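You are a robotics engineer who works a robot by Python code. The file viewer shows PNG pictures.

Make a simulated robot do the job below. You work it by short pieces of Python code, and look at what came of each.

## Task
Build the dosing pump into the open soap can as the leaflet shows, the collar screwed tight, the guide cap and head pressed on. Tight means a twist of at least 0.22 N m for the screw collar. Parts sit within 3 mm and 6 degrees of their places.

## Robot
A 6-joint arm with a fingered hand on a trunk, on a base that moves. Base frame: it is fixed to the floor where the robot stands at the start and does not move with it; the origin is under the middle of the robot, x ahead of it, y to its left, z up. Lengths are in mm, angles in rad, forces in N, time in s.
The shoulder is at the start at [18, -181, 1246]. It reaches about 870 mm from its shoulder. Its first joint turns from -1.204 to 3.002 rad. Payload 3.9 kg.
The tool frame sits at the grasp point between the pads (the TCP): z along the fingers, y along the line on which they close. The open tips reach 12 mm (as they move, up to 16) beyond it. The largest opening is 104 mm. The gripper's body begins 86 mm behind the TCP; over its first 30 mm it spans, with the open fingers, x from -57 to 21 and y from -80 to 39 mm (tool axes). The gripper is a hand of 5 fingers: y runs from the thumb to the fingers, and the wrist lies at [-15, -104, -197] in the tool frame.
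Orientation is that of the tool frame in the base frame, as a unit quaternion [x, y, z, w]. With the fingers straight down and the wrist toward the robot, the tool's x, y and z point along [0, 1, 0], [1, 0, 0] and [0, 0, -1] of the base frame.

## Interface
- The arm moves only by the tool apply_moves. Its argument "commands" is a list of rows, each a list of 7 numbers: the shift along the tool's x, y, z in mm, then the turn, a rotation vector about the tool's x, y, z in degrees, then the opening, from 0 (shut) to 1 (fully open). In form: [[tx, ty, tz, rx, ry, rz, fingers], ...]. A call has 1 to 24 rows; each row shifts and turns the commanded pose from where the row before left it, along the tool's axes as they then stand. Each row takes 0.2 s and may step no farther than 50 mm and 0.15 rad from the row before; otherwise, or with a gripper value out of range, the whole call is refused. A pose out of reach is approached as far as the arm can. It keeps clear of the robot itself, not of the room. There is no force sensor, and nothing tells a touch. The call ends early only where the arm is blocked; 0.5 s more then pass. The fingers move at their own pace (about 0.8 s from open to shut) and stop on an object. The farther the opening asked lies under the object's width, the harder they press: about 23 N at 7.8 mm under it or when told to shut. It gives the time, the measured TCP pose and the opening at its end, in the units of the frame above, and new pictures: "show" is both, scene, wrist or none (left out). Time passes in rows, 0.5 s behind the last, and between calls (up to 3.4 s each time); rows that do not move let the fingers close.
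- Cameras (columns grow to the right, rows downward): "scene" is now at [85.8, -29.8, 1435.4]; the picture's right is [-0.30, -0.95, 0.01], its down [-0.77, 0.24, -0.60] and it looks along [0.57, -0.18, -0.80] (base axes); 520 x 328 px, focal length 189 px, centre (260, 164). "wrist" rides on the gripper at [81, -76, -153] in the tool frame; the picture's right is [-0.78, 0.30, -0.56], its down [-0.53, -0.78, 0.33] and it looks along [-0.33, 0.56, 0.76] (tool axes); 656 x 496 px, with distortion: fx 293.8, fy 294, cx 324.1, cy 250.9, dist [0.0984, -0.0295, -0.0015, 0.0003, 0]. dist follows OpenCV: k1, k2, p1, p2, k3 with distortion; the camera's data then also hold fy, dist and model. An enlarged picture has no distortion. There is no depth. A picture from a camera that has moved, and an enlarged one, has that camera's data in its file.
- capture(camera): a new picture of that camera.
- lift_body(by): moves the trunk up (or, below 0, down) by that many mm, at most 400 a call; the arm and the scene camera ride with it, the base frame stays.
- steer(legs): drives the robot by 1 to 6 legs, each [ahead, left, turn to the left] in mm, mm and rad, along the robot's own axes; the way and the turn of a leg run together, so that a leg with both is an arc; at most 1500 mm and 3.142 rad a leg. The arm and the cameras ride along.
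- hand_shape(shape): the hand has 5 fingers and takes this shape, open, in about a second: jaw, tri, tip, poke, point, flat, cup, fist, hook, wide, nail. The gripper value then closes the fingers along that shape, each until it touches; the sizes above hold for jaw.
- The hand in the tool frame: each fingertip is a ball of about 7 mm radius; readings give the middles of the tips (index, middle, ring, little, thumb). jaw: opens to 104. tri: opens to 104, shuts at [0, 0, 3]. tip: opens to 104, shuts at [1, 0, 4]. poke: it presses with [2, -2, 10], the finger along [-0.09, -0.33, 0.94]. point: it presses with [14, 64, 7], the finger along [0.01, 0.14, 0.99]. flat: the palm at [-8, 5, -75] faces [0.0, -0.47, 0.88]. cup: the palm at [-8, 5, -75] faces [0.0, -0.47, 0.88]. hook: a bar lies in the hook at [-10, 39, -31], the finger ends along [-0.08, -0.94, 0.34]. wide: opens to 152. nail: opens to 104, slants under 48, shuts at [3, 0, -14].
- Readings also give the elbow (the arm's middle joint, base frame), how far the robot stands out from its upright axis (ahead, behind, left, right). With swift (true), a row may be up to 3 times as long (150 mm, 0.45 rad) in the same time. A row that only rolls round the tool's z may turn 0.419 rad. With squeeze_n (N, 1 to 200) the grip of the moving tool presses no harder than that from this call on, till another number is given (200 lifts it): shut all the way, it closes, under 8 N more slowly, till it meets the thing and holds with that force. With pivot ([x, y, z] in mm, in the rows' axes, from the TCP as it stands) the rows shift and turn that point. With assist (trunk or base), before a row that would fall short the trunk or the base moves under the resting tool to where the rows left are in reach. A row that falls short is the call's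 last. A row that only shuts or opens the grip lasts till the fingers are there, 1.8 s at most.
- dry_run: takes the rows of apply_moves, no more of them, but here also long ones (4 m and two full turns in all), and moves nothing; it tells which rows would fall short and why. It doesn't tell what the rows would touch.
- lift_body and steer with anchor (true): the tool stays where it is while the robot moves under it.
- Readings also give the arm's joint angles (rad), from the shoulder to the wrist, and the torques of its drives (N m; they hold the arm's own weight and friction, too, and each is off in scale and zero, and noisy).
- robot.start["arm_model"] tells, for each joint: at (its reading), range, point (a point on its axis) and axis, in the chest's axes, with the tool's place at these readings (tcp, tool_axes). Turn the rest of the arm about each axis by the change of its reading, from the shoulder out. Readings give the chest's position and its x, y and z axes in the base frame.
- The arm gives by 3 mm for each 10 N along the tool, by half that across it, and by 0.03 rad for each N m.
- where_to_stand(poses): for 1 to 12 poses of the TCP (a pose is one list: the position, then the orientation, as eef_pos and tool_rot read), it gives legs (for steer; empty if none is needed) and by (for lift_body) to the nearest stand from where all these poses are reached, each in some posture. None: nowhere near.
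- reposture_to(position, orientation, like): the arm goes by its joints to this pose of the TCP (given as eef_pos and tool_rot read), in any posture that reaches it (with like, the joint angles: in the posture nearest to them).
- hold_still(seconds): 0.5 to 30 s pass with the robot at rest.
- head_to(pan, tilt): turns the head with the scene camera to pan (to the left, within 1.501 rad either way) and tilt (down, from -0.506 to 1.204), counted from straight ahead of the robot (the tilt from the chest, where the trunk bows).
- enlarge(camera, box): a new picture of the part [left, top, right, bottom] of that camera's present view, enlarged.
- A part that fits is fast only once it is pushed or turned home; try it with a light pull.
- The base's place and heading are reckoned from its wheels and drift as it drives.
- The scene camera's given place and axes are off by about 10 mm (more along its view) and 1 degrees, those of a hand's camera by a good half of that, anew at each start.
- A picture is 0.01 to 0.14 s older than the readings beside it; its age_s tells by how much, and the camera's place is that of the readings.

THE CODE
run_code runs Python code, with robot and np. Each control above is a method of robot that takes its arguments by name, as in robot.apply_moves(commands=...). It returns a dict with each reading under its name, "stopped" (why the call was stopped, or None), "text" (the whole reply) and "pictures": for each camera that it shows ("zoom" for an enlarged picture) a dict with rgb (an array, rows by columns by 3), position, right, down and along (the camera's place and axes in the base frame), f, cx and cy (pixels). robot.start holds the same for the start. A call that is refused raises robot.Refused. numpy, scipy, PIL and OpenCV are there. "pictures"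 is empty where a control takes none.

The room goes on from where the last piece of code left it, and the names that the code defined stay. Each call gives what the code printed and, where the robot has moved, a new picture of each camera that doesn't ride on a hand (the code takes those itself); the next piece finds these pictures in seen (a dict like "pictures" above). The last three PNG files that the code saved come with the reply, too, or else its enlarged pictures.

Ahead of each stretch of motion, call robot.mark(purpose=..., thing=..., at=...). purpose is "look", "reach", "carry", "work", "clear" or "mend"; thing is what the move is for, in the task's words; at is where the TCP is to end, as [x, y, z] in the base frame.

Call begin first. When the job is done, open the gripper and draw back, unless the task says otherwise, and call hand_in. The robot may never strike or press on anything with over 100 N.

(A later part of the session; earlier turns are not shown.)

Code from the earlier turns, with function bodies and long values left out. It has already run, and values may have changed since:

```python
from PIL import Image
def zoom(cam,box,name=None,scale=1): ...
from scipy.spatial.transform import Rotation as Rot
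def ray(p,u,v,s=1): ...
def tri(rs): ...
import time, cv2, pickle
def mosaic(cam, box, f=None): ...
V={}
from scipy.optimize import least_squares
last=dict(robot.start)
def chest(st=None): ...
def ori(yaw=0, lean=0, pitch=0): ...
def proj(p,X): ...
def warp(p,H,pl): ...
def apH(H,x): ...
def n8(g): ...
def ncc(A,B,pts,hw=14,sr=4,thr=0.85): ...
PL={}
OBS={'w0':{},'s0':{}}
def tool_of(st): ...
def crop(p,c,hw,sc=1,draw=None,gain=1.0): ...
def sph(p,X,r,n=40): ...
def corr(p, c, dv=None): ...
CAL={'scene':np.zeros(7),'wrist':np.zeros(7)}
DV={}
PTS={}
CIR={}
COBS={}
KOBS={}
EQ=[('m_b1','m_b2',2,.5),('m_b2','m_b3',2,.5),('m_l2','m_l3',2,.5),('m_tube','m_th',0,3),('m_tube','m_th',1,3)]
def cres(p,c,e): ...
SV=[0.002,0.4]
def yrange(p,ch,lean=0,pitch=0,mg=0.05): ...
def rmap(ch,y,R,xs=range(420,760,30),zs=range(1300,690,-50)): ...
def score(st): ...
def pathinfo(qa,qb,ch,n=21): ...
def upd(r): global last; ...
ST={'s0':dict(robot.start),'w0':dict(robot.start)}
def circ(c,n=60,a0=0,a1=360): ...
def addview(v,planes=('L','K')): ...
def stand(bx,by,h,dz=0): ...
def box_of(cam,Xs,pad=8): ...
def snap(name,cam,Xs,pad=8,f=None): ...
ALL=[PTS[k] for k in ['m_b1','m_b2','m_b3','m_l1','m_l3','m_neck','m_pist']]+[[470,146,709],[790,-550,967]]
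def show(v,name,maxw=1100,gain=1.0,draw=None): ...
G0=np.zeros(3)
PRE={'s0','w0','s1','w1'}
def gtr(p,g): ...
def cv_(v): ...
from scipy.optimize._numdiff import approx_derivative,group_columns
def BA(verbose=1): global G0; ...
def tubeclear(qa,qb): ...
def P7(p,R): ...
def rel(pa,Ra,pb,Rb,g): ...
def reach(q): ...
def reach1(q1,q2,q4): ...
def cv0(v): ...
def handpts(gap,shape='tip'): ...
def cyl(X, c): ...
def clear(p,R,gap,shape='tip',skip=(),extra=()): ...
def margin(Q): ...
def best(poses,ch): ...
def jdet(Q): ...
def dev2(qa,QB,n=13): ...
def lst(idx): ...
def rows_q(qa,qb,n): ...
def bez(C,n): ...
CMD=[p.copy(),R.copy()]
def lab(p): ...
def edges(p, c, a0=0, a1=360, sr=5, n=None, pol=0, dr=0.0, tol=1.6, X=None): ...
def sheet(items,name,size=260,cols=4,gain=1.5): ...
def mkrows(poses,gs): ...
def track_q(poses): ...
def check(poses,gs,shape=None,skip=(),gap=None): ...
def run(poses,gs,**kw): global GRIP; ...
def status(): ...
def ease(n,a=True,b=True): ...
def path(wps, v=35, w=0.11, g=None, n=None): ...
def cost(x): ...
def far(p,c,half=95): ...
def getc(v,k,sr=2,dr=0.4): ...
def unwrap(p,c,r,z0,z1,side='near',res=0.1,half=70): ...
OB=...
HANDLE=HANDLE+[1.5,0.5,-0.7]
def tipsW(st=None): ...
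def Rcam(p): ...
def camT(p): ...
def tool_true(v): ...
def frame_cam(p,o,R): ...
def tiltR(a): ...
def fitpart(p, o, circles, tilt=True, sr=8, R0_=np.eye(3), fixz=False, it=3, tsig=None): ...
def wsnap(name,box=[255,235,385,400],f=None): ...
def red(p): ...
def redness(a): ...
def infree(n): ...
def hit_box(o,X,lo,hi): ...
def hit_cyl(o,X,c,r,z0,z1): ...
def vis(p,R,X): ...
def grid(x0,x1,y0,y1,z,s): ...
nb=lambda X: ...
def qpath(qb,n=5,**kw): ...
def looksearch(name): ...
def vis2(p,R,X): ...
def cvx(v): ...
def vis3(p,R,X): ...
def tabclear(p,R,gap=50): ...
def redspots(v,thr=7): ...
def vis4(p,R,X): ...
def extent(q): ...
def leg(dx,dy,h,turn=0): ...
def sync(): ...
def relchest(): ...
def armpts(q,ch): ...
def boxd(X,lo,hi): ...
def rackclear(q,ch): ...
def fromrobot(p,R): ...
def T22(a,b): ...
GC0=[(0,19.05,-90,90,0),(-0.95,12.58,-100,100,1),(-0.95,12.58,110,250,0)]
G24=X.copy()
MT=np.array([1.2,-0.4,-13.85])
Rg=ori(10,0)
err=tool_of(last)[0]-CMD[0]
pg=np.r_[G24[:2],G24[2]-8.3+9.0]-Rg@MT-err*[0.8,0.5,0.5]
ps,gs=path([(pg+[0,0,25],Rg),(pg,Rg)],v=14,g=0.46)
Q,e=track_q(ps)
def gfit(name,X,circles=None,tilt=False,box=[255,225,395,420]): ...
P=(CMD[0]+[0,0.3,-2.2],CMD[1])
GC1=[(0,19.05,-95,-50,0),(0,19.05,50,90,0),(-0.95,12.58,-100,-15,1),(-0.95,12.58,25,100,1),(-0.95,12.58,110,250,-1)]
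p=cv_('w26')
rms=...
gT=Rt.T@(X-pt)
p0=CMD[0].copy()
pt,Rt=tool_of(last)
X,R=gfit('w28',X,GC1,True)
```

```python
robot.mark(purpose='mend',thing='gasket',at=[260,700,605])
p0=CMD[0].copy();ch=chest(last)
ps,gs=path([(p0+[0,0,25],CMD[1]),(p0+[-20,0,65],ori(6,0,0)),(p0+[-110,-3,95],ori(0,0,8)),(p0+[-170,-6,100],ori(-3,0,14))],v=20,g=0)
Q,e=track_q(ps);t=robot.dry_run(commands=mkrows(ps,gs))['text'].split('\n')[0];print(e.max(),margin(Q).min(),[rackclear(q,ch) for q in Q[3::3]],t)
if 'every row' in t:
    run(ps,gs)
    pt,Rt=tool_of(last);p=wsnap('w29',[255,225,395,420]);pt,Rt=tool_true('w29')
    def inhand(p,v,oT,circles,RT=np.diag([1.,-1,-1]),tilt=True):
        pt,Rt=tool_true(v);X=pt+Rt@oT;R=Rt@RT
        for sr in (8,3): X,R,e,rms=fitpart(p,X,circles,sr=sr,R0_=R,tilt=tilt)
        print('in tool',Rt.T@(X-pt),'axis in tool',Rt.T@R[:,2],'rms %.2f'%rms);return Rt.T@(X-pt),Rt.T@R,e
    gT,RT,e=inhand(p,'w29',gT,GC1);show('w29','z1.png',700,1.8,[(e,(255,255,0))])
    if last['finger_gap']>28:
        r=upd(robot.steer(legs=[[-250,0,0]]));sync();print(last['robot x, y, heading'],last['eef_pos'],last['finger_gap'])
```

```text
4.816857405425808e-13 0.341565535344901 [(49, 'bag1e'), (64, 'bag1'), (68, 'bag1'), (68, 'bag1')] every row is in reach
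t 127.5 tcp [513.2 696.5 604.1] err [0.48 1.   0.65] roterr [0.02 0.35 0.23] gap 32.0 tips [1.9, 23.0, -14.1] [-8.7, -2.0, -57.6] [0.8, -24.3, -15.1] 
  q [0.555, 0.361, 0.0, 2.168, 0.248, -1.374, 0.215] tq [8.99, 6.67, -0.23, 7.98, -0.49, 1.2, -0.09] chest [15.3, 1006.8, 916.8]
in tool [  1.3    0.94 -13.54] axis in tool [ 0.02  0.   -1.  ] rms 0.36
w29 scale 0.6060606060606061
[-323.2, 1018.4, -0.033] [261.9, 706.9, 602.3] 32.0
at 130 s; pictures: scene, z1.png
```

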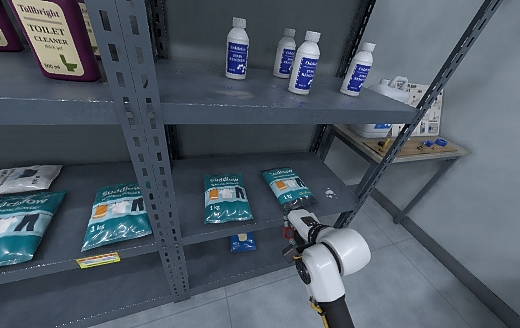

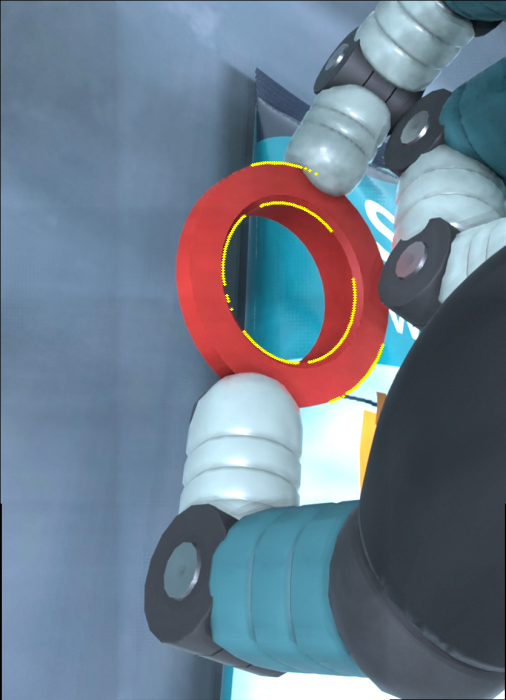

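```python
robot.mark(purpose='mend',thing='gasket',at=[490,-30,990])
r=upd(robot.lift_body(by=400));sync();print(r['stopped'],last['eef_pos'],last['trunk travel left (down, up)'],last['chest position'],last['finger_gap'],last['joint angles'])
ch=chest(last);tg=fromrobot((410,-290,985),ori(-15,0,10));m,Q=best([tg],ch);print(m,Q)
ps,gs=path([tg],v=25,g=0);t=robot.dry_run(commands=mkrows(ps,gs))['text'].split('\n')[0];print(t,margin(track_q(ps)[0]).min())
if 'every row' in t and not r['stopped']:
    run(ps,gs);print(last['stands out'])
    x,y,h=last['robot x, y, heading']
    r=upd(robot.steer(legs=[leg(-140-x,420-y,h),leg(150,-230,h)]));sync();print(r['stopped'],last['robot x, y, heading'],last['eef_pos'],last['finger_gap'])
    r=upd(robot.head_to(pan=-0.66,tilt=0.85))
```

```text
None [262.5, 705.7, 1002.8] [-446.0, 12.0] [-351.6, 1018.2, 1340.5] 32.0 [0.394, 0.194, 0.0, 1.669, 0.171, -1.169, 0.033]
[0.15] [[-0.12  0.19  0.    2.25 -0.08 -1.34  0.35]]
every row is in reach 0.1509878264846652
t 138.4 tcp [ 77.2 715.7 984.4] err [ 0.09  0.67 -0.6 ] roterr [ 0.27  0.03 -0.15] gap 32.0 tips [1.9, 23.0, -14.1] [-8.7, -2.0, -57.6] [0.8, -24.3, -15.1] 
  q [-0.119, 0.178, 0.0, 2.248, -0.086, -1.342, 0.346] tq [6.54, 3.84, -0.12, 8.41, -0.65, 1.39, -0.15] chest [-353.4, 1018.2, 1340.5]
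[466.0, 315.0, 289.0, 357.0]
None [11.6, 180.4, -0.036] [407.6, -132.9, 983.1] 32.0
at 146 s; pictures: scene
```

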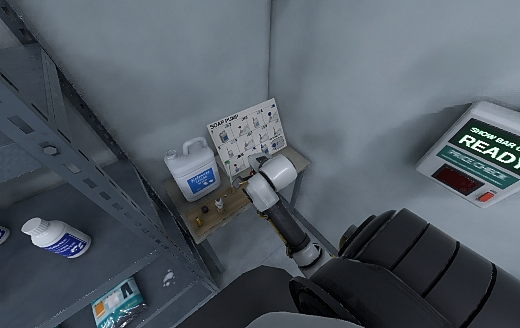

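```python
def track2(name,v):
    # coarse SIFT match against the stored plane picture, then patch matching
    pl=PL[name];ids=[i for i in range(len(pl['pts'])) if f'{name}{i}' in PTS];X=np.array([PTS[f'{name}{i}'] for i in ids]);p=cvx(v)
    H,_=cv2.findHomography(pl['pts'][ids].astype(float),proj(p,X),0);B=warp(p,H,pl)
    sf=cv2.SIFT_create(contrastThreshold=0.02);k1,d1=sf.detectAndCompute(n8(pl['A']),None);k2,d2=sf.detectAndCompute(n8(B),None)
    if d2 is None or len(k2)<8: return {}
    ms=[m for m,n in cv2.BFMatcher().knnMatch(d1,d2,k=2) if m.distance<0.8*n.distance]
    if len(ms)<6: return {}
    G,inl=cv2.estimateAffine2D(np.array([k1[m.queryIdx].pt for m in ms]),np.array([k2[m.trainIdx].pt for m in ms]),ransacReprojThreshold=3)
    if G is None or inl.sum()<6: return {}
    H=H@np.vstack([G,[0,0,1]]);o=ncc(cv2.GaussianBlur(pl['A'],(0,0),1.0),cv2.GaussianBlur(warp(p,H,pl),(0,0),1.0),pl['pts'],sr=6)
    return {f'{name}{i}':apH(H,x[None])[0] for i,x in o.items() if f'{name}{i}' in PTS}
def planar(obs):
    # g maps stored (map) coordinates into the present base frame
    def f(g):
        Rz=Rot.from_euler('z',g[2]/500).as_matrix()
        return np.concatenate([((proj(cvx(v),np.array([PTS[k] for k in o])@Rz.T+[g[0],g[1],0])-np.array(list(o.values())))/V[v]['f']*600).ravel() for v,o in obs.items() if o])
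    s=least_squares(f,np.zeros(3),loss='soft_l1');print('rms mm',np.sqrt(np.mean(s.fun**2)));return s.x*[1,1,1/500]
snap('s30','scene',ALL,pad=15);V['w30']=mosaic('wrist',[100,0,656,300],f=882.);ST['w30']=last
ob={v:{**track2('K',v),**track2('L',v)} for v in('s30','w30')};print({v:len(o) for v,o in ob.items()})
g=planar(ob);print(g*[1,1,57.3]);show('w30','z1.png',900,1.2)
```

```text
{'s30': 79, 'w30': 64}
rms mm 1.1030636271397183
[ 3.85 -5.94 -0.04]
w30 scale 0.5660377358490566
at 146 s; pictures: z1.png
```

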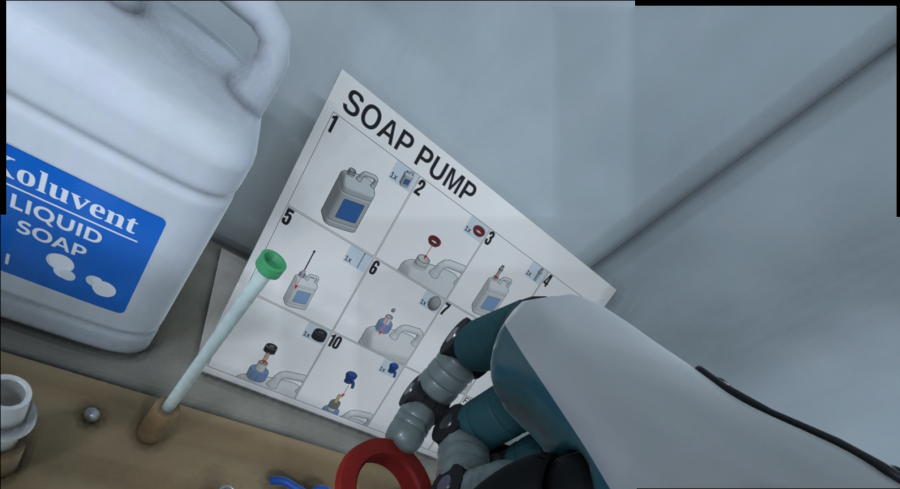

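```python
CH1=relchest();print(CH1[1])
PLAN=[('gup',(580,-20,1020),[0,20,40],0),('nk-30',(704,73,985),[-30],0),('nk90',(704,73,985),[80],0),
('hous',(514,0,792),[40,60],0),('hup',(590,40,1090),[20,40,60],0),('hn',(704,73,1100),[20,40,60],0),
('col',(537,-386,725),[-60,-40,-20],0),('cup',(600,-100,1000),[-20,0,20,40],0),('cn',(704,73,1050),[70],0),
('tube',(565,-99,990),[-40,-20,0,20],20),('tube0',(565,-99,990),[-40,-20,0,20],0),('tup',(610,30,1230),[-40,-20,0,20,40],20),('tn',(704,73,1255),[-40,-20,0,20],20),('tn0',(704,73,1255),[-40,-20,0,20,40],0),
('ball',(566,-53,700),[0,20,40],0),('spring',(505,-160,745),[0,20,40],0),('pist',(515,111,755),[50,70,80],0),('cap',(560,62,715),[30,50,70],0),('head',(528,-264,728),[-20],0),('hd2',(704,73,1080),[80],0)]
poses=[(p,ori(y,l)) for n,p,ys,l in PLAN for y in ys];own=[n for n,p,ys,l in PLAN for y in ys]
for st in [(2,0,33),(5,30,31),(5,60,28),(5,90,25),(5,120,21),(5,60,31),(5,100,21),(15,150,17),(-15,150,19)]:
    m,Q=best(poses,stand(*st));s={n:max(x for o,x in zip(own,m) if o==n) for n,_,_,_ in PLAN}
    print(st,[(k,round(float(x),2)) for k,x in sorted(s.items(),key=lambda a:a[1])[:7]])
```

```text
[ -32.76   -7.28 1340.1 ]
(2, 0, 33) [('tup', 0.14), ('pist', 0.18), ('tn0', 0.2), ('tn', 0.23), ('hous', 0.24), ('hup', 0.25), ('cap', 0.28)]
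(5, 30, 31) [('tup', 0.16), ('tn0', 0.18), ('pist', 0.2), ('tn', 0.21), ('hup', 0.27), ('hous', 0.28), ('cap', 0.3)]
(5, 60, 28) [('tup', 0.15), ('tn0', 0.18), ('tn', 0.21), ('pist', 0.21), ('hup', 0.27), ('nk-30', 0.3), ('hous', 0.3)]
(5, 90, 25) [('tup', 0.14), ('tn0', 0.19), ('tn', 0.21), ('pist', 0.22), ('hup', 0.26), ('nk90', 0.27), ('nk-30', 0.29)]
(5, 120, 21) [('nk90', 0.03), ('tup', 0.12), ('tn0', 0.21), ('pist', 0.22), ('tn', 0.22), ('col', 0.23), ('hup', 0.25)]
(5, 60, 31) [('tn0', 0.14), ('tn', 0.2), ('tup', 0.23), ('pist', 0.26), ('hd2', 0.32), ('hup', 0.34), ('cap', 0.35)]
(5, 100, 21) [('nk90', -0.01), ('tup', 0.09), ('pist', 0.18), ('hup', 0.22), ('tn0', 0.23), ('tn', 0.23), ('nk-30', 0.24)]
(15, 150, 17) [('nk90', -0.07), ('col', -0.03), ('tup', 0.11), ('tn0', 0.2), ('pist', 0.21), ('tn', 0.21), ('hup', 0.23)]
(-15, 150, 19) [('nk90', -1.07), ('col', -1.05), ('hd2', -1.02), ('tup', 0.15), ('cn', 0.17), ('pist', 0.26), ('tn0', 0.28)]
at 146 s; pictures: none, as the robot has not moved
```

```python
x,y,h=last['robot x, y, heading']
r=upd(robot.steer(legs=[leg(9-x,44-y,h),[0,0,0.545-h]]));sync();print(r['stopped'],last['robot x, y, heading'],last['eef_pos'],last['finger_gap'])
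snap('s31','scene',ALL,pad=12);V['w31']=mosaic('wrist',[120,30,480,496],f=1176.);ST['w31']=last
ob={v:{**track2('K',v),**track2('L',v)} for v in('s31','w31')};print({v:len(o) for v,o in ob.items()})
g=planar(ob);print(g*[1,1,57.3]);show('w31','z1.png',1200,1.2);show('s31','z2.png',1000,1.3)
```

```text
None [7.5, 37.2, 0.544] [508.5, 0.9, 983.9] 31.9
{'s31': 58, 'w31': 33}
rms mm 0.5095838825972915
[ 3.04 -9.64 -0.36]
w31 scale 0.6644518272425249
s31 scale 1
at 149 s; pictures: scene, z1.png, z2.png
```

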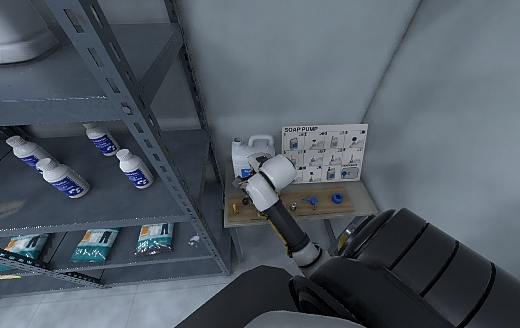

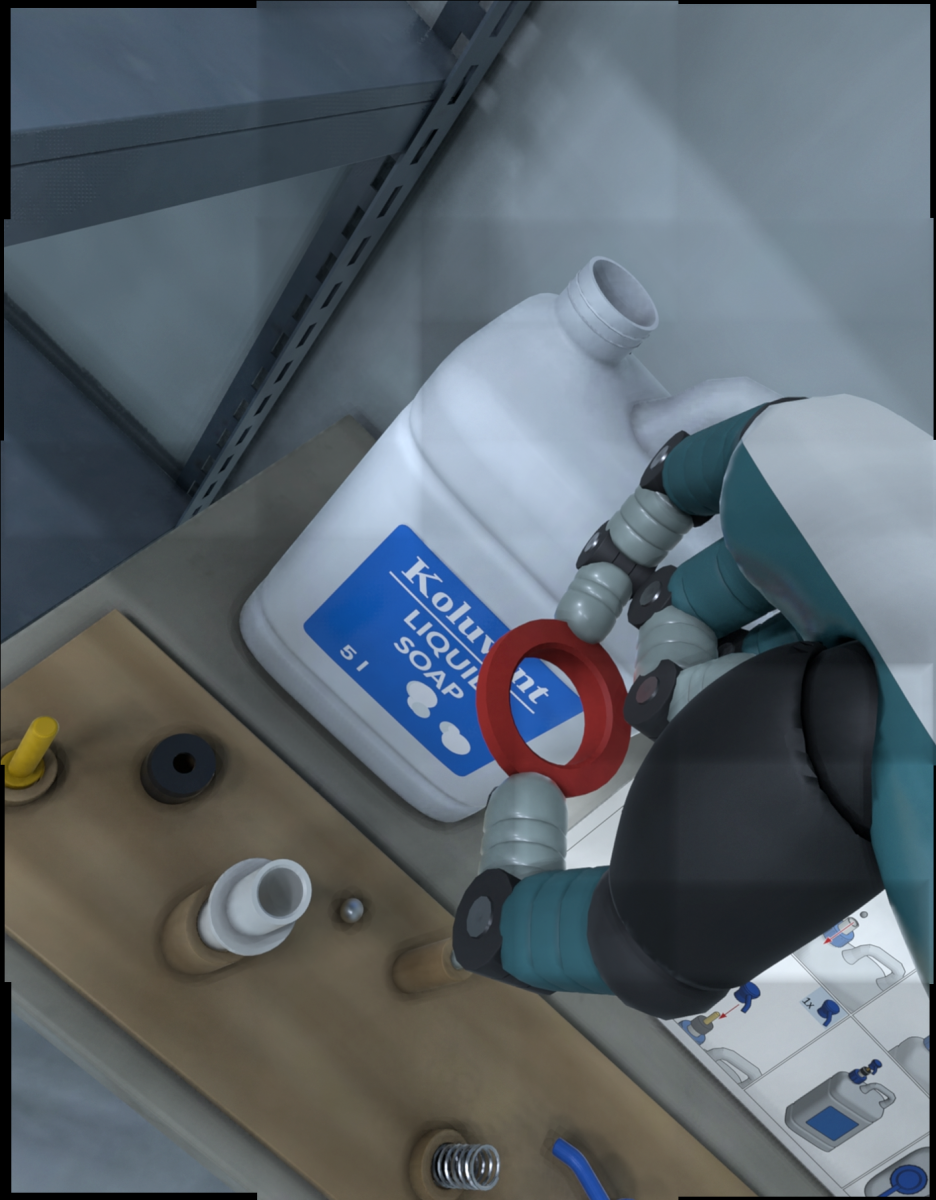

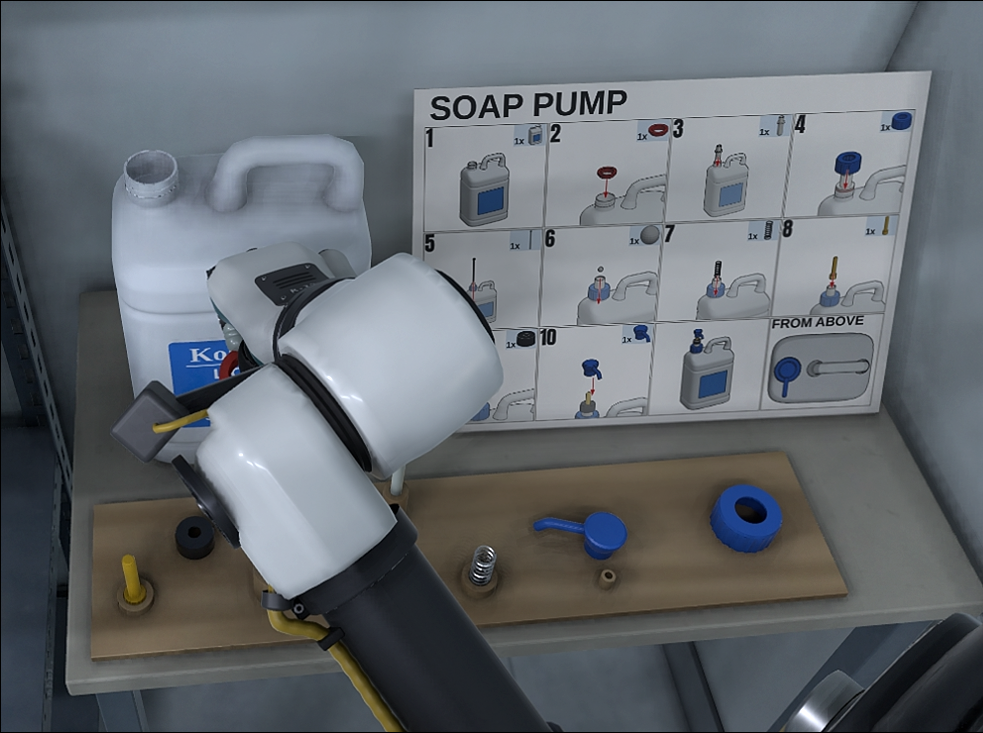

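```python
GRP={v:'G1' for v in V if v not in ('s31','w31','s30','w30')};GRP.update({v:'G0' for v in PRE})
Rz=Rot.from_euler('z',g[2]).as_matrix();tt=np.array([g[0],g[1],0])
for k in PTS: PTS[k]=Rz@PTS[k]+tt
for k in CIR: CIR[k]=np.r_[Rz@CIR[k][:3]+tt,CIR[k][3]]
GT={'G1':g.copy(),'G0':np.r_[(Rz@[G0[0],G0[1],0]+tt)[:2],G0[2]+g[2]]}
HANDLE=HANDLE@Rz.T+tt
for v in list(GRP):
    if int(''.join(c for c in v if c.isdigit()) or 0)>=19: GRP.pop(v)
def cv_(v):
    p=corr(V[v],CAL[V[v]['cam']],DV.get(v));return gtr(p,GT[GRP[v]]) if v in GRP else p
def BA(verbose=1):
    views=[v for v in V if OBS.get(v) or COBS.get(v)]
    for v in views: OBS.setdefault(v,{});COBS.setdefault(v,{})
    cnt={}
    for v in views:
        for k in OBS[v]: cnt.setdefault(k,[]).append(v)
    pk=[k for k in cnt if len(cnt[k])>1]
    for k in pk:
        if k not in PTS: PTS[k]=tri([ray(cv_(v),*OBS[v][k]) for v in cnt[k]])[0]
    ck=[k for k in CIR if sum(k in COBS[v] for v in views)>1]
    ix={};x=[];sc=[]
    def add(k,val,s): ix[k]=slice(len(x),len(x)+len(val));x.extend(val);sc.extend(s)
    for c in CAL: add(c,CAL[c],[.001]*3+[1]*3+[.001])
    for k in GT: add(k,GT[k],[1,1,.001])
    for v in views: add(('v',v),DV.get(v,np.zeros(6)),[.001]*3+[1]*3)
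    for k in pk: add(k,PTS[k],[1]*3)
    for k in ck: add(('c',k),CIR[k],[1]*4)
    x=np.array(x);sc=np.array(sc)
    vk={v:[k for k in OBS[v] if k in ix] for v in views}
    vi={v:np.array([np.arange(ix[k].start,ix[k].stop) for k in vk[v]],int).reshape(-1,3) for v in views}
    vo={v:np.array([OBS[v][k] for k in vk[v]]).reshape(-1,2) for v in views}
    vw={v:np.array([1.5 if k[:2]=='m_' else 0.4 for k in vk[v]]) for v in views}
    def f(x,deps=None,rep=None):
        out=[]
        def put(r,*ks):
            out.append(np.ravel(r))
            if deps is not None: deps.append((np.size(r),[k for k in ks if k]))
        put(x[ix['scene']]/np.array([.015]*3+[8,8,12,.003]),'scene');put(x[ix['wrist']]/np.array([.009]*3+[5,5,7,.003]),'wrist')
        for k in GT: put(x[ix[k]]/np.array([30,30,.05]),k)
        for v in views:
            cam=V[v]['cam'];dv=x[ix[('v',v)]];G=GRP.get(v)
            put(dv/np.array([SV[0]]*3+[SV[1]]*3)/(1.5 if cam=='scene' else 1),('v',v))
            p=corr(V[v],x[ix[cam]],dv)
            for X,u,s in KOBS.get(v,[]): put((proj(p,X)-u)/p['f']*((X-p['position'])@p['along'])/s,cam,('v',v))
            if G: p=gtr(p,x[ix[G]])
            if len(vk[v]):
                r=(proj(p,x[vi[v]])-vo[v]);
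                if rep is not None: rep[v]=np.sqrt((r**2).mean())
                r=r/vw[v][:,None]
                if deps is None: put(r)
                else:
                    for k,rr in zip(vk[v],r): put(rr,cam,('v',v),k,G)
            for k,e in COBS[v].items():
                if ('c',k) in ix:
                    r=cres(p,x[ix[('c',k)]],e)
                    if rep is not None: rep[v,k]=np.sqrt((r**2).mean())
                    put(r/(0.4*np.sqrt(len(e)/6)),cam,('v',v),('c',k),G)
        for a,b,i,s in EQ:
            if a in ix and b in ix: put((x[ix[a]][i]-x[ix[b]][i])/s,a,b)
        return np.concatenate(out)
    deps=[];n=len(f(x,deps));rr_=[];cc_=[];i=0
    for m,ks in deps:
        cols=np.concatenate([np.arange(ix[k].start,ix[k].stop) for k in ks]);rr_.append(np.repeat(np.arange(i,i+m),len(cols)));cc_.append(np.tile(cols,m));i+=m
    from scipy.sparse import coo_matrix
    rr_=np.concatenate(rr_);J=coo_matrix((np.ones(len(rr_)),(rr_,np.concatenate(cc_))),shape=(n,len(x))).tocsc();grp=group_columns(J)
    g=lambda y:f(y*sc);y=x/sc
    for it in range(12):
        r=g(y);Jm=approx_derivative(g,y,abs_step=1e-4,method='2-point',sparsity=(J,grp))
        w=1/np.sqrt(1+(r/2.5)**2) if it>0 else np.ones(len(r))
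        Jw=Jm.multiply(w[:,None]).tocsr();Hs=(Jw.T@Jw).toarray()
        d=-np.linalg.solve(Hs+1e-6*np.eye(len(y)),Jw.T@(r*w));y=y+d
        if it>2 and np.abs(d).max()<0.02: break
    x=y*sc;sd=np.sqrt(np.diag(np.linalg.inv(Hs+1e-6*np.eye(len(y)))))*sc
    for c in CAL: CAL[c]=x[ix[c]]
    for k in GT: GT[k]=x[ix[k]]
    for v in views: DV[v]=x[ix[('v',v)]]
    for k in pk: PTS[k]=x[ix[k]]
    for k in ck: CIR[k]=x[ix[('c',k)]]
    rep={};f(x,None,rep)
    if verbose:
        u=np.array([57.3]*3+[1]*3+[100])
        for c in CAL: print(c,CAL[c]*u,'+-',sd[ix[c]]*u)
        print({k:(v*[1,1,57.3]).round(2).tolist() for k,v in GT.items()})
        for v in views[-(99 if verbose>1 else 3):]: print(v,DV[v]*u[:6],'rms',round(rep.get(v,0),2),len(vk[v]),{k[1]:round(float(e),1) for k,e in rep.items() if isinstance(k,tuple) and k[0]==v and e>0.7})
        for k in pk:
            if k[:2]=='m_' and verbose>1: print(k,PTS[k],sd[ix[k]])
        for k in ck: print(k,CIR[k],sd[ix[('c',k)]])
SV[:]=[0.0025,0.6]
for v in('s31','w31'): OBS[v]=ob[v]
for v,pl in [('w9','KL'),('w10','KL'),('w13b','L'),('w15','L'),('s13','KL')]:
    try: addview(v,tuple(pl))
    except Exception as ex: print(v,ex)
for v in ('w15',):
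    if len(OBS[v])<6: OBS[v]={}
BA(0)
for v,ks in {'w31':'hous_o cap_i cap_o neck_o neck_i','s31':'col_i head_o neck_o neck_i','w9':'hous_o cap_i neck_o neck_i col_i','w10':'hous_o cap_i','w13b':'head_o','w17':'hous_o cap_i cap_o','s13':'col_i head_o hous_o neck_o tube_o','w15b':'neck_i neck_o'}.items():
    for k in ks.split(): getc(v,k,sr=2 if v not in('w17','w15b') else 8,dr=0.2)
BA(2)
```

```text
w9 K 25
w9 L few 2
w10 K 25
w10 L 18
w13b L 14
w15 L 17
s13 K 25
s13 L 60
scene [-0.16 -0.85 -1.12  0.37  1.07 11.1   0.11] +- [0.11 0.12 0.12 0.94 0.76 1.4  0.14]
wrist [ 0.34  0.34  0.17 -0.48  1.1   8.27 -0.06] +- [0.06 0.07 0.07 0.46 0.43 0.51 0.08]
{'G1': [3.29, -9.21, -0.37], 'G0': [3.06, -8.38, -0.9]}
s0 [ 0.01 -0.02 -0.01  0.18  0.02  0.32] rms 0.41 103 {}
w0 [-0.03  0.04 -0.04 -0.   -0.61  0.05] rms 0.25 101 {}
s1 [ 0.01 -0.01 -0.02  0.1  -0.45 -0.3 ] rms 0.26 90 {}
w1 [-0.11 -0.05 -0.04 -0.03  0.23 -0.57] rms 0.38 89 {}
s2 [-0.   -0.   -0.   -0.18  0.08  0.16] rms 0.23 90 {}
w2 [ 0.04  0.02  0.02 -0.06  0.98  0.29] rms 0.32 58 {}
w3 [ 0.03  0.05 -0.15  0.24 -0.09  0.17] rms 0.16 27 {}
w4 [-0.02 -0.04 -0.01  0.74  0.5  -0.37] rms 0.23 29 {}
w5 [-0.01 -0.03  0.03 -0.31  0.1   0.09] rms 0.23 1 {}
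w8 [ 0.06 -0.04  0.02 -0.16 -0.39 -0.42] rms 0 0 {}
w9 [-0.    0.07  0.09 -0.03 -0.6   0.07] rms 0.09 25 {}
w10 [ 0.    0.04  0.06  0.04 -0.12  0.17] rms 0.07 43 {}
s13 [-0.01 -0.02 -0.    0.15  0.06  0.04] rms 0.09 85 {}
w13b [ 0.08 -0.03  0.02 -0.42  0.25 -0.24] rms 0.06 14 {}
w15 [ 0.05 -0.03  0.04 -0.16 -0.04  0.02] rms 0.39 17 {}
w15b [ 0.04 -0.03  0.04 -0.33  0.2   0.59] rms 0 0 {}
w17 [-0.11  0.03  0.01  0.36 -0.2   0.15] rms 0 0 {}
s31 [-0.03  0.01 -0.02 -0.26  0.29 -0.17] rms 0.1 58 {}
w31 [-0.    0.03 -0.09  0.23 -0.05  0.01] rms 0.17 33 {}
m_cap [563.09  49.01 723.31] [1.31 1.08 2.15]
m_hous [516.67 -12.59 803.12] [1.12 0.85 1.7 ]
m_ball [568.6  -65.95 712.52] [1.05 0.91 1.28]
m_gask [512.5  -71.96 716.29] [1.04 0.87 1.86]
m_spring [ 506.13 -172.94  752.86] [2.29 0.97 4.6 ]
m_head [ 525.7  -275.03  739.74] [3.12 1.64 6.02]
m_post [ 496.19 -272.28  721.61] [1.38 1.23 2.75]
m_collar [ 535.42 -397.5   735.09] [4.1  3.47 7.72]
m_tube [ 566.06 -112.86  937.23] [1.06 0.85 0.62]
m_th [ 567.18 -112.83  755.98] [2.13 1.04 3.55]
m_b1 [605.63 130.77 707.46] [1.21 1.2  1.61]
m_b2 [ 604.53 -463.4   707.42] [1.75 1.41 1.67]
m_b3 [ 471.59 -462.02  707.43] [1.56 1.31 1.72]
m_l1 [ 800.76 -149.68  966.88] [5.55 1.32 3.46]
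m_l2 [ 657.2  -144.11  700.75] [2.02 1.14 3.13]
m_l3 [ 642.3  -566.94  700.73] [2.74 2.59 3.16]
m_neck [706.31  58.74 986.48] [1.01 1.1  0.73]
m_pist [518.91  97.89 767.62] [1.15 1.27 1.94]
gask_i [513.01 -72.21 714.76  12.59] [0.77 0.81 0.68 0.03]
gask_o [513.06 -72.23 715.7   19.05] [0.78 0.81 0.69 0.05]
hous_o [516.87 -12.61 802.97  12.05] [0.72 0.8  0.59 0.02]
cap_i [563.29  49.09 722.97   5.22] [0.77 0.88 0.71 0.02]
cap_o [563.48  49.26 722.65  14.87] [0.77 0.88 0.72 0.05]
col_i [ 537.12 -398.9   732.17   12.28] [1.27 0.91 0.91 0.05]
tube_o [ 566.81 -112.74  937.01    8.14] [0.75 0.83 0.53 0.03]
head_o [ 529.31 -276.8   733.07   16.92] [1.04 0.84 0.77 0.05]
neck_o [707.12  59.21 986.04  18.99] [0.73 1.04 0.57 0.03]
neck_i [707.11  59.21 985.99  17.14] [0.74 1.04 0.57 0.03]
at 149 s; pictures: none, as the robot has not moved
```

```python
def setOB():
    global OB
    t=CIR['tube_o'];h=CIR['hous_o'];c=CIR['cap_i'];hd=CIR['head_o'];co=CIR['col_i']
    OB={'tube':[(t[0],t[1],5,931),(t[0],t[1],8.3,937)],'th':[(t[0],t[1],12,756)],'hous':[(h[0],h[1],12,803),(h[0],h[1],19,776)],'ball':[(*PTS['m_ball'][:2],6,719)],'spring':[(*PTS['m_spring'][:2],9,753),(*PTS['m_spring'][:2],15,718)],'cap':[(c[0],c[1],16,723)],'pist':[(*PTS['m_pist'][:2],9,768)],'head':[(hd[0],hd[1],18,734)],'collar':[(co[0],co[1],25,733)],'post':[(*PTS['m_post'][:2],6,722)]}
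setOB();NK=CIR['neck_o'][:3].copy()
def clear(p,R,gap,shape='tip',skip=(),extra=()):
    C=handpts(gap,'tip' if shape in('tip','nail') else 'tri');X=C[:,:3]@R.T+p;out={}
    for k,cs in OB.items():
        if k not in skip: out[k]=min((cyl(X,c)-C[:,3]).min() for c in cs)
    d=np.maximum(np.abs(X[:,:2]-(NK[:2]+[0,-58]))-[48,75],0);dr=np.linalg.norm(d,axis=1)-20;dz=X[:,2]-958
    out['can']=(np.where((dr>0)&(dz>0),np.hypot(dr,dz),np.maximum(dr,dz))-C[:,3]).min()
    hd=np.vstack([np.linspace(a,b,8) for a,b in zip(HANDLE[:-1],HANDLE[1:])])
    out['handle']=(np.linalg.norm(X[:,None]-hd[None],axis=2).min(1)-C[:,3]-11).min()
    out['rack']=(205-X[:,1]-C[:,3]).min()
    for k in skip: out.pop(k,None)
    k=min(out,key=out.get);return out[k],k
print(HANDLE)
p=cv_('w31');gT,RT,e=inhand(p,'w31',gT,GC1)
Rn=ori(20,0);pn=NK+[0,0,8.3+16]-Rn@gT+[-1.5,0,1.5]
robot.mark(purpose='carry',thing='gasket',at=(NK+[0,0,4]-Rn@gT).tolist())
ps,gs=path([((610,35,1012),ori(18,0,4)),(pn+[-12,-1,6],Rn),(pn,Rn)],v=24,g=0)
if check(ps,gs,gap=38):
    run(ps,gs)
    p=wsnap('w32',[235,225,405,430]);gT,RT,e=inhand(p,'w32',gT,GC1)
    show('w32','z1.png',1200,1.2,[(e,(255,255,0)),(proj(p,circ(CIR['neck_o'])),(0,255,0))])
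```

```text
[[707.15   4.43 954.3 ]
 [707.13   1.43 979.3 ]
 [707.08  -6.57 990.3 ]
 [707.   -18.57 994.3 ]
 [706.7  -66.57 993.3 ]
 [706.61 -81.57 979.3 ]
 [706.59 -83.57 949.3 ]]
in tool [  1.29   1.11 -13.5 ] axis in tool [ 0.02 -0.   -1.  ] rms 0.48
rows 11 maxstep 24.8 mm 0.024 rad ikerr 0.0 margin 0.16 dq 0.13 clear 29.8 can @10 qend [ 0.61  0.24  1.37  0.13 -1.35  0.13]
dry: every row is in reach
t 152.2 tcp [ 704.7   57.1 1000.2] err [-0.32 -0.52  1.86] roterr [ 0.09 -0.07 -0.05] gap 32.1 tips [1.9, 23.0, -14.1] [-8.7, -2.0, -57.6] [1.7, -23.6, -15.5] 
  q [0.606, 0.236, 0.0, 1.4, 0.117, -1.367, 0.14] tq [15.22, 4.52, 0.0, 9.26, -0.67, 1.04, -0.12] chest [-15.7, 22.0, 1339.8]
in tool [  1.76   1.71 -13.94] axis in tool [ 0.    0.04 -1.  ] rms 0.55
w32 scale 0.9917355371900827
at 152 s; pictures: scene, z1.png
```

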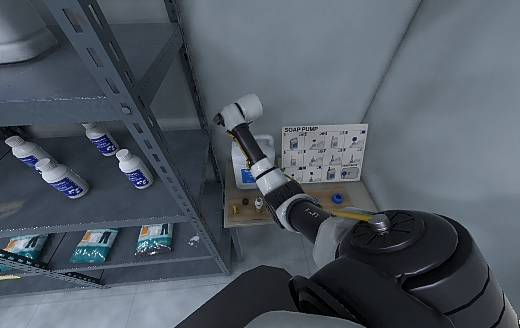

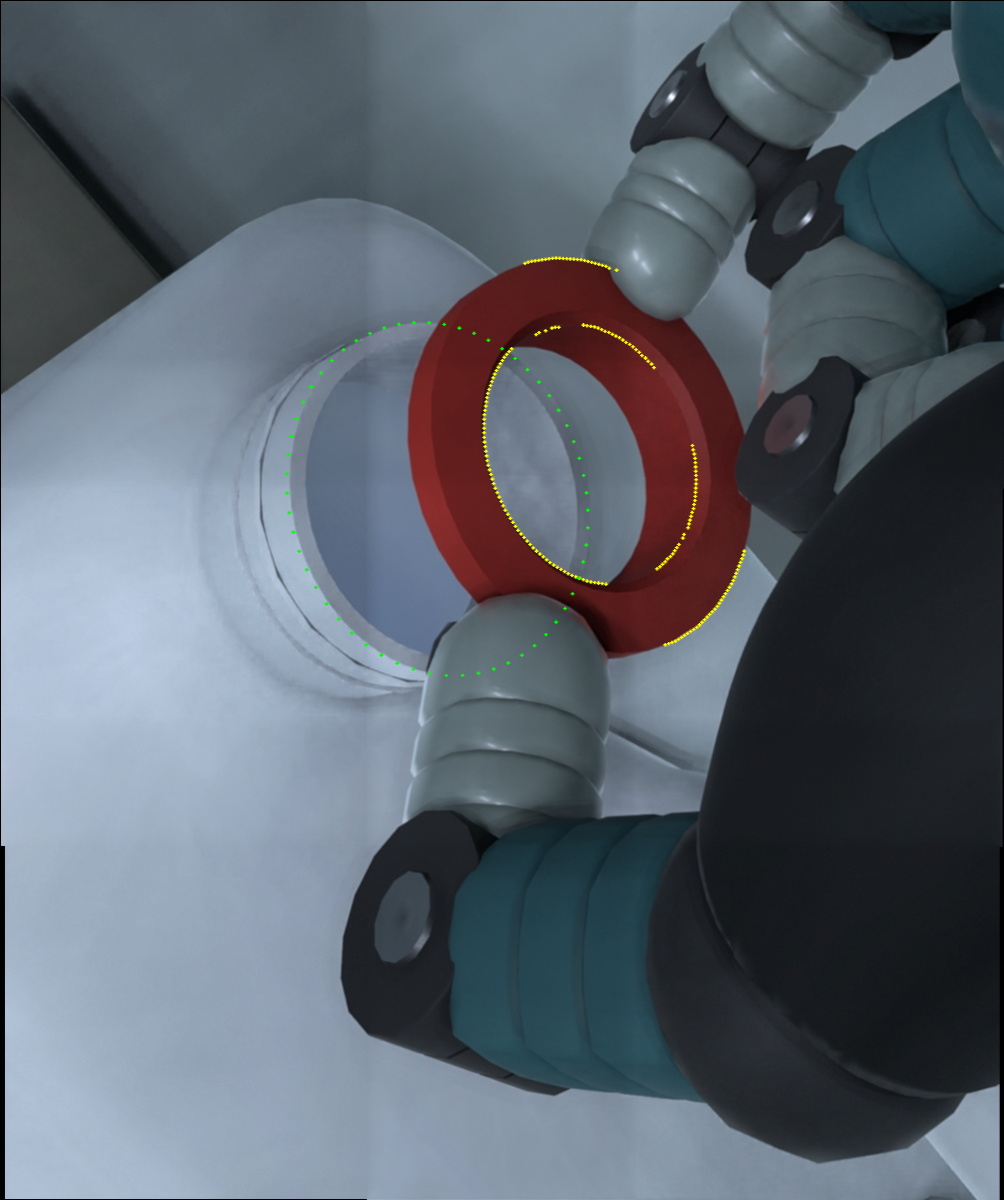

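```python
def arcs(p,c,spans,sr=4,pol=0,dr=0.15):
    a=far(p,c,0)[0];return np.vstack([edges(p,c,a+a0,a+a1,sr=sr,pol=pol,dr=dr) for a0,a1 in spans])
p=cv_('w32');NC=[(0,18.99,105,225,0),(0,17.14,105,225,0),(0,17.14,-25,40,0)]
Xn,R,e2,rms=fitpart(p,NK,NC,sr=5,tilt=False);print(Xn,rms)
COBS['w32']={'neck_o':arcs(p,np.r_[Xn,18.99],[(110,150)],1.5),'neck_i':arcs(p,np.r_[Xn,17.14],[(125,225),(-25,40)],1.5)}
BA(0);p=cv_('w32');pt,Rt=tool_true('w32');NK=CIR['neck_o'][:3].copy()
print('neck',NK,'gasket',pt+Rt@gT,'tool',pt,'axis',Rt@RT[:,2],DV['w32'])
b,_=box_of('scene',[NK+[0,0,15]],18);pz=zoom('scene',b,'z2.png',1.5)
im,_=crop(p,proj(p,NK),300,1.5,[(COBS['w32'][k],(255,255,0)) for k in COBS['w32']],1.2);Image.fromarray(im).save('z1.png')
```

```text
[707.27  59.   986.22] 0.32234977742267423
neck [707.11  59.1  986.06] gasket [ 705.98   58.59 1014.07] tool [ 705.     56.37 1000.13] axis [0.03 0.02 1.  ] [-0.   -0.   -0.   -0.1  -0.01  0.11]
at 152 s; pictures: z2.png, z1.png
```

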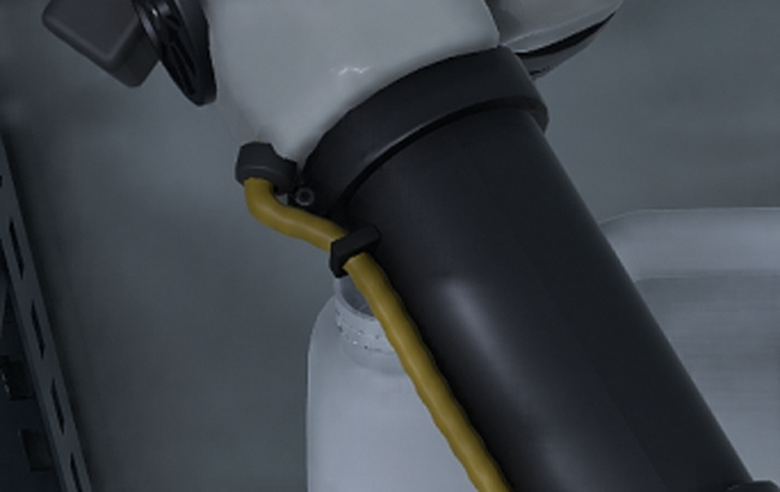

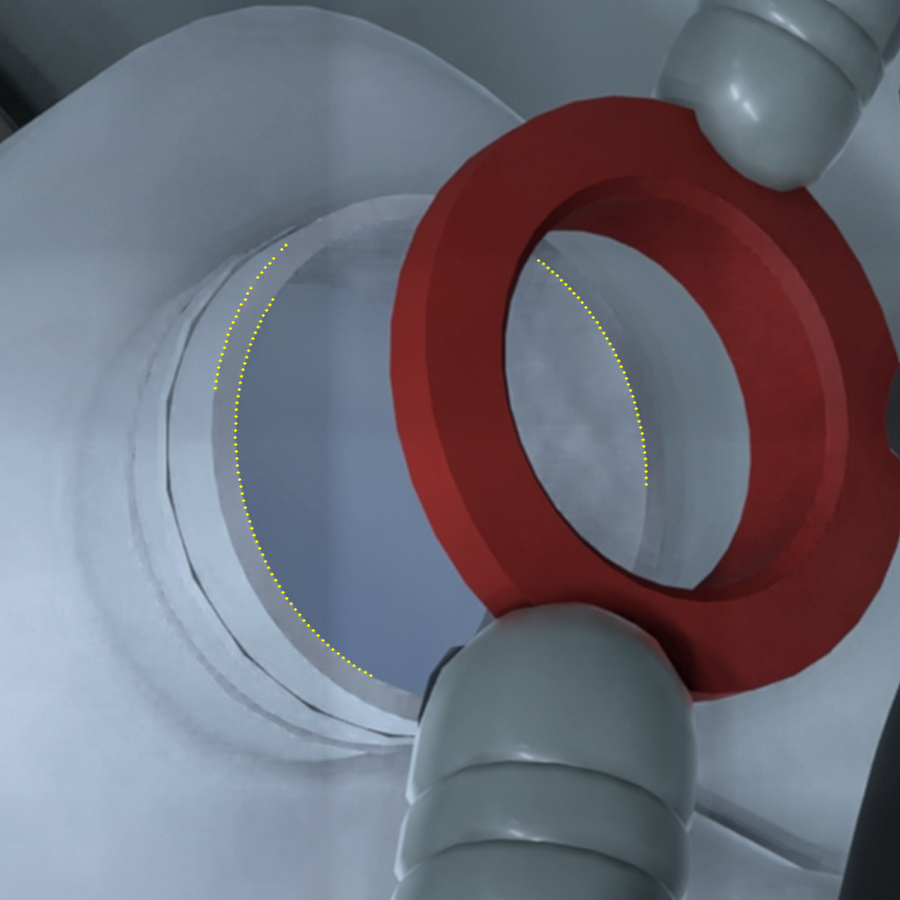

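```python
p0=CMD[0].copy();d=np.array([1.35,0.7,0])
run([(p0+d*s+[0,0,z],CMD[1]) for s,z in [(0.6,-5),(1,-11),(1,-16),(1,-19),(1,-20.5)]],[0]*5)
p=wsnap('w33',[255,225,395,420]);gT,RT,e=inhand(p,'w33',gT,GC1);pt,Rt=tool_true('w33')
print('gasket',pt+Rt@gT,'axis',Rt@RT[:,2])
show('w33','z1.png',1200,1.3,[(e,(255,255,0)),(proj(p,circ(CIR['neck_o'])),(0,255,0))])
```

```text
t 153.5 tcp [706.8  58.2 980.1] err [ 0.43 -0.12  2.26] roterr [ 0.03 -0.16 -0.05] gap 31.7 tips [1.9, 23.0, -14.1] [-8.7, -2.0, -57.6] [2.5, -23.1, -15.3] 
  q [0.59, 0.229, 0.0, 1.356, 0.112, -1.307, 0.138] tq [14.52, 4.3, -0.09, 7.88, -0.51, 0.76, -0.17] chest [-16.1, 22.0, 1339.8]
in tool [  1.43   1.53 -13.49] axis in tool [ 0.02  0.01 -1.  ] rms 0.67
gasket [706.79  58.87 993.24] axis [-0.    0.02  1.  ]
w33 scale 1
at 153 s; pictures: scene, z1.png
```

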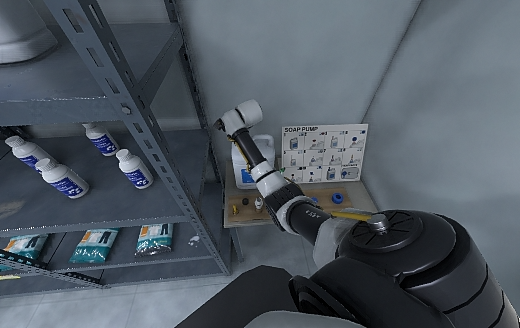

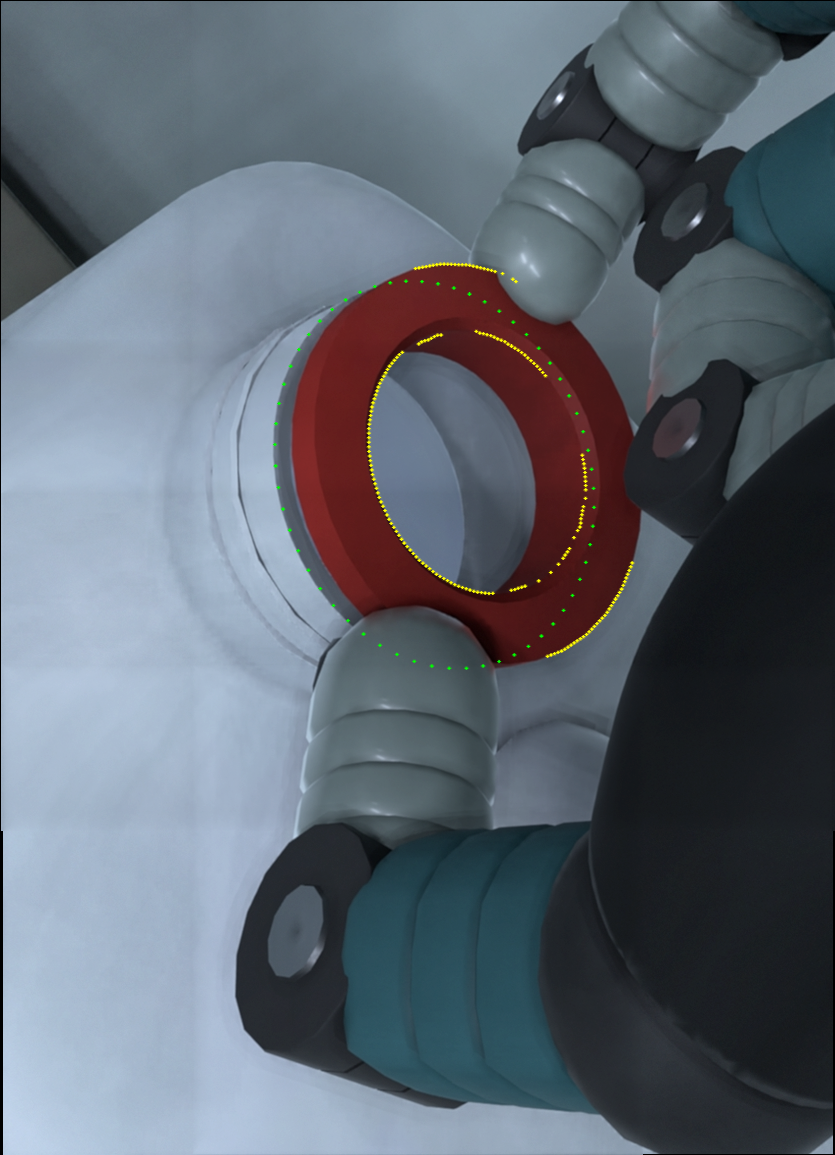

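```python
p0=CMD[0]+[0.2,0.1,-1.5];R_=CMD[1]
run([(p0,R_)]*4,[0,0.36,0.42,0.48])
robot.mark(purpose='clear',thing='gasket',at=(p0+[0,0,30]).tolist())
p=wsnap('w34',[255,225,395,420])
X=NK+[0,0,4.5]
for sr in (12,3): X,R,e,rms=fitpart(p,X,GC1,sr=sr)
print('gasket',X,R[:,2],rms,'neck',NK)
show('w34','z1.png',1200,1.3,[(e,(255,255,0)),(proj(p,circ(CIR['neck_o'])),(0,255,0))])
```

```text
t 155.5 tcp [706.3  57.  977.8] err [-0.27 -1.42  1.46] roterr [ 0.09 -0.07 -0.05] gap 49.8 tips [0.5, 32.4, -13.4] [-9.5, -4.6, -47.0] [0.1, -33.2, -13.4] 
  q [0.588, 0.229, 0.0, 1.353, 0.112, -1.304, 0.136] tq [15.72, 5.32, -0.04, 8.88, -0.6, 1.08, -0.13] chest [-15.7, 22.0, 1339.8]
gasket [707.38  59.57 989.18] [-0.01  0.    1.  ] 0.5074180724282271 neck [707.11  59.1  986.06]
w34 scale 1
at 156 s; pictures: scene, z1.png
```

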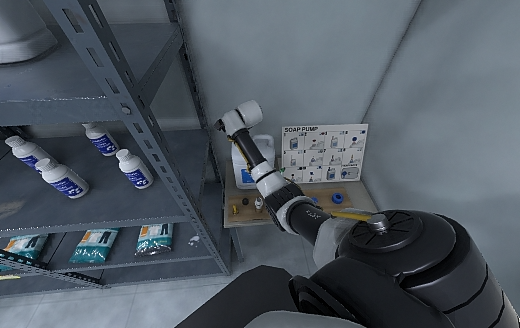

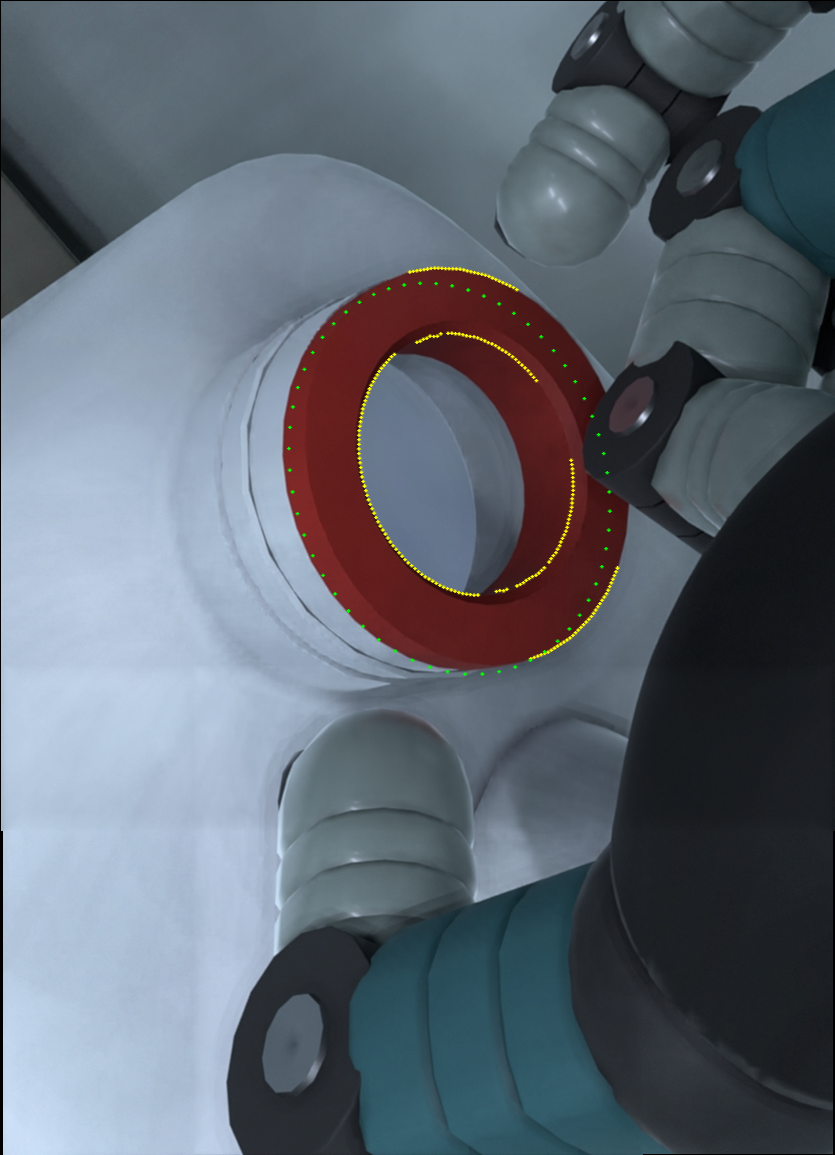

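```python
GASK=np.r_[NK[:2],NK[2]+3.8]
H=CIR['hous_o'][:3].copy();Rh=ori(45,0)
ps,gs=path([(CMD[0]+[-2,0,28],CMD[1]),((625,35,1015),ori(30,0)),((545,0,950),ori(40,0)),(H+[0,0,45],Rh)],v=36,g=0.5)
robot.mark(purpose='reach',thing='pump housing',at=(H+[0,0,-8]).tolist())
if check(ps,gs):
    run(ps,gs)
    r=upd(robot.hand_shape(shape='tri'));GRIP=1.0;print(r['fingertips'],r['finger_gap'])
    p=wsnap('w35',[130,170,420,460],f=1400.)
    show('w35','z1.png',1200,1.2,[(proj(p,circ(CIR['hous_o'])),(255,255,0)),(proj(p,circ(CIR['cap_o'])),(255,255,0))])
```

```text
rows 12 maxstep 42.3 mm 0.071 rad ikerr 0.0 margin 0.36 dq 0.21 clear 23.6 can @0 qend [-0.13  0.4   1.87  0.49 -1.07 -0.14]
dry: every row is in reach
t 159.2 tcp [516.4 -12.7 848.5] err [-0.45 -0.03  0.52] roterr [ 0.04  0.11 -0.28] gap 51.6 tips [1.2, 32.6, -11.1] [-9.5, -4.6, -47.0] [0.3, -34.2, -11.8] 
  q [-0.129, 0.398, 0.0, 1.876, 0.48, -1.082, -0.133] tq [7.03, 7.03, -0.23, 8.37, -0.59, 0.96, -0.17] chest [-17.8, 23.1, 1341.3]
[[8.0, 58.0, 2.6], [-8.8, 51.8, 4.6], [-24.9, -6.8, -55.3], [-37.1, -7.8, -61.9], [1.1, -59.5, 2.2]] 100.5
w35 scale 0.8856088560885609
at 160 s; pictures: scene, z1.png
```

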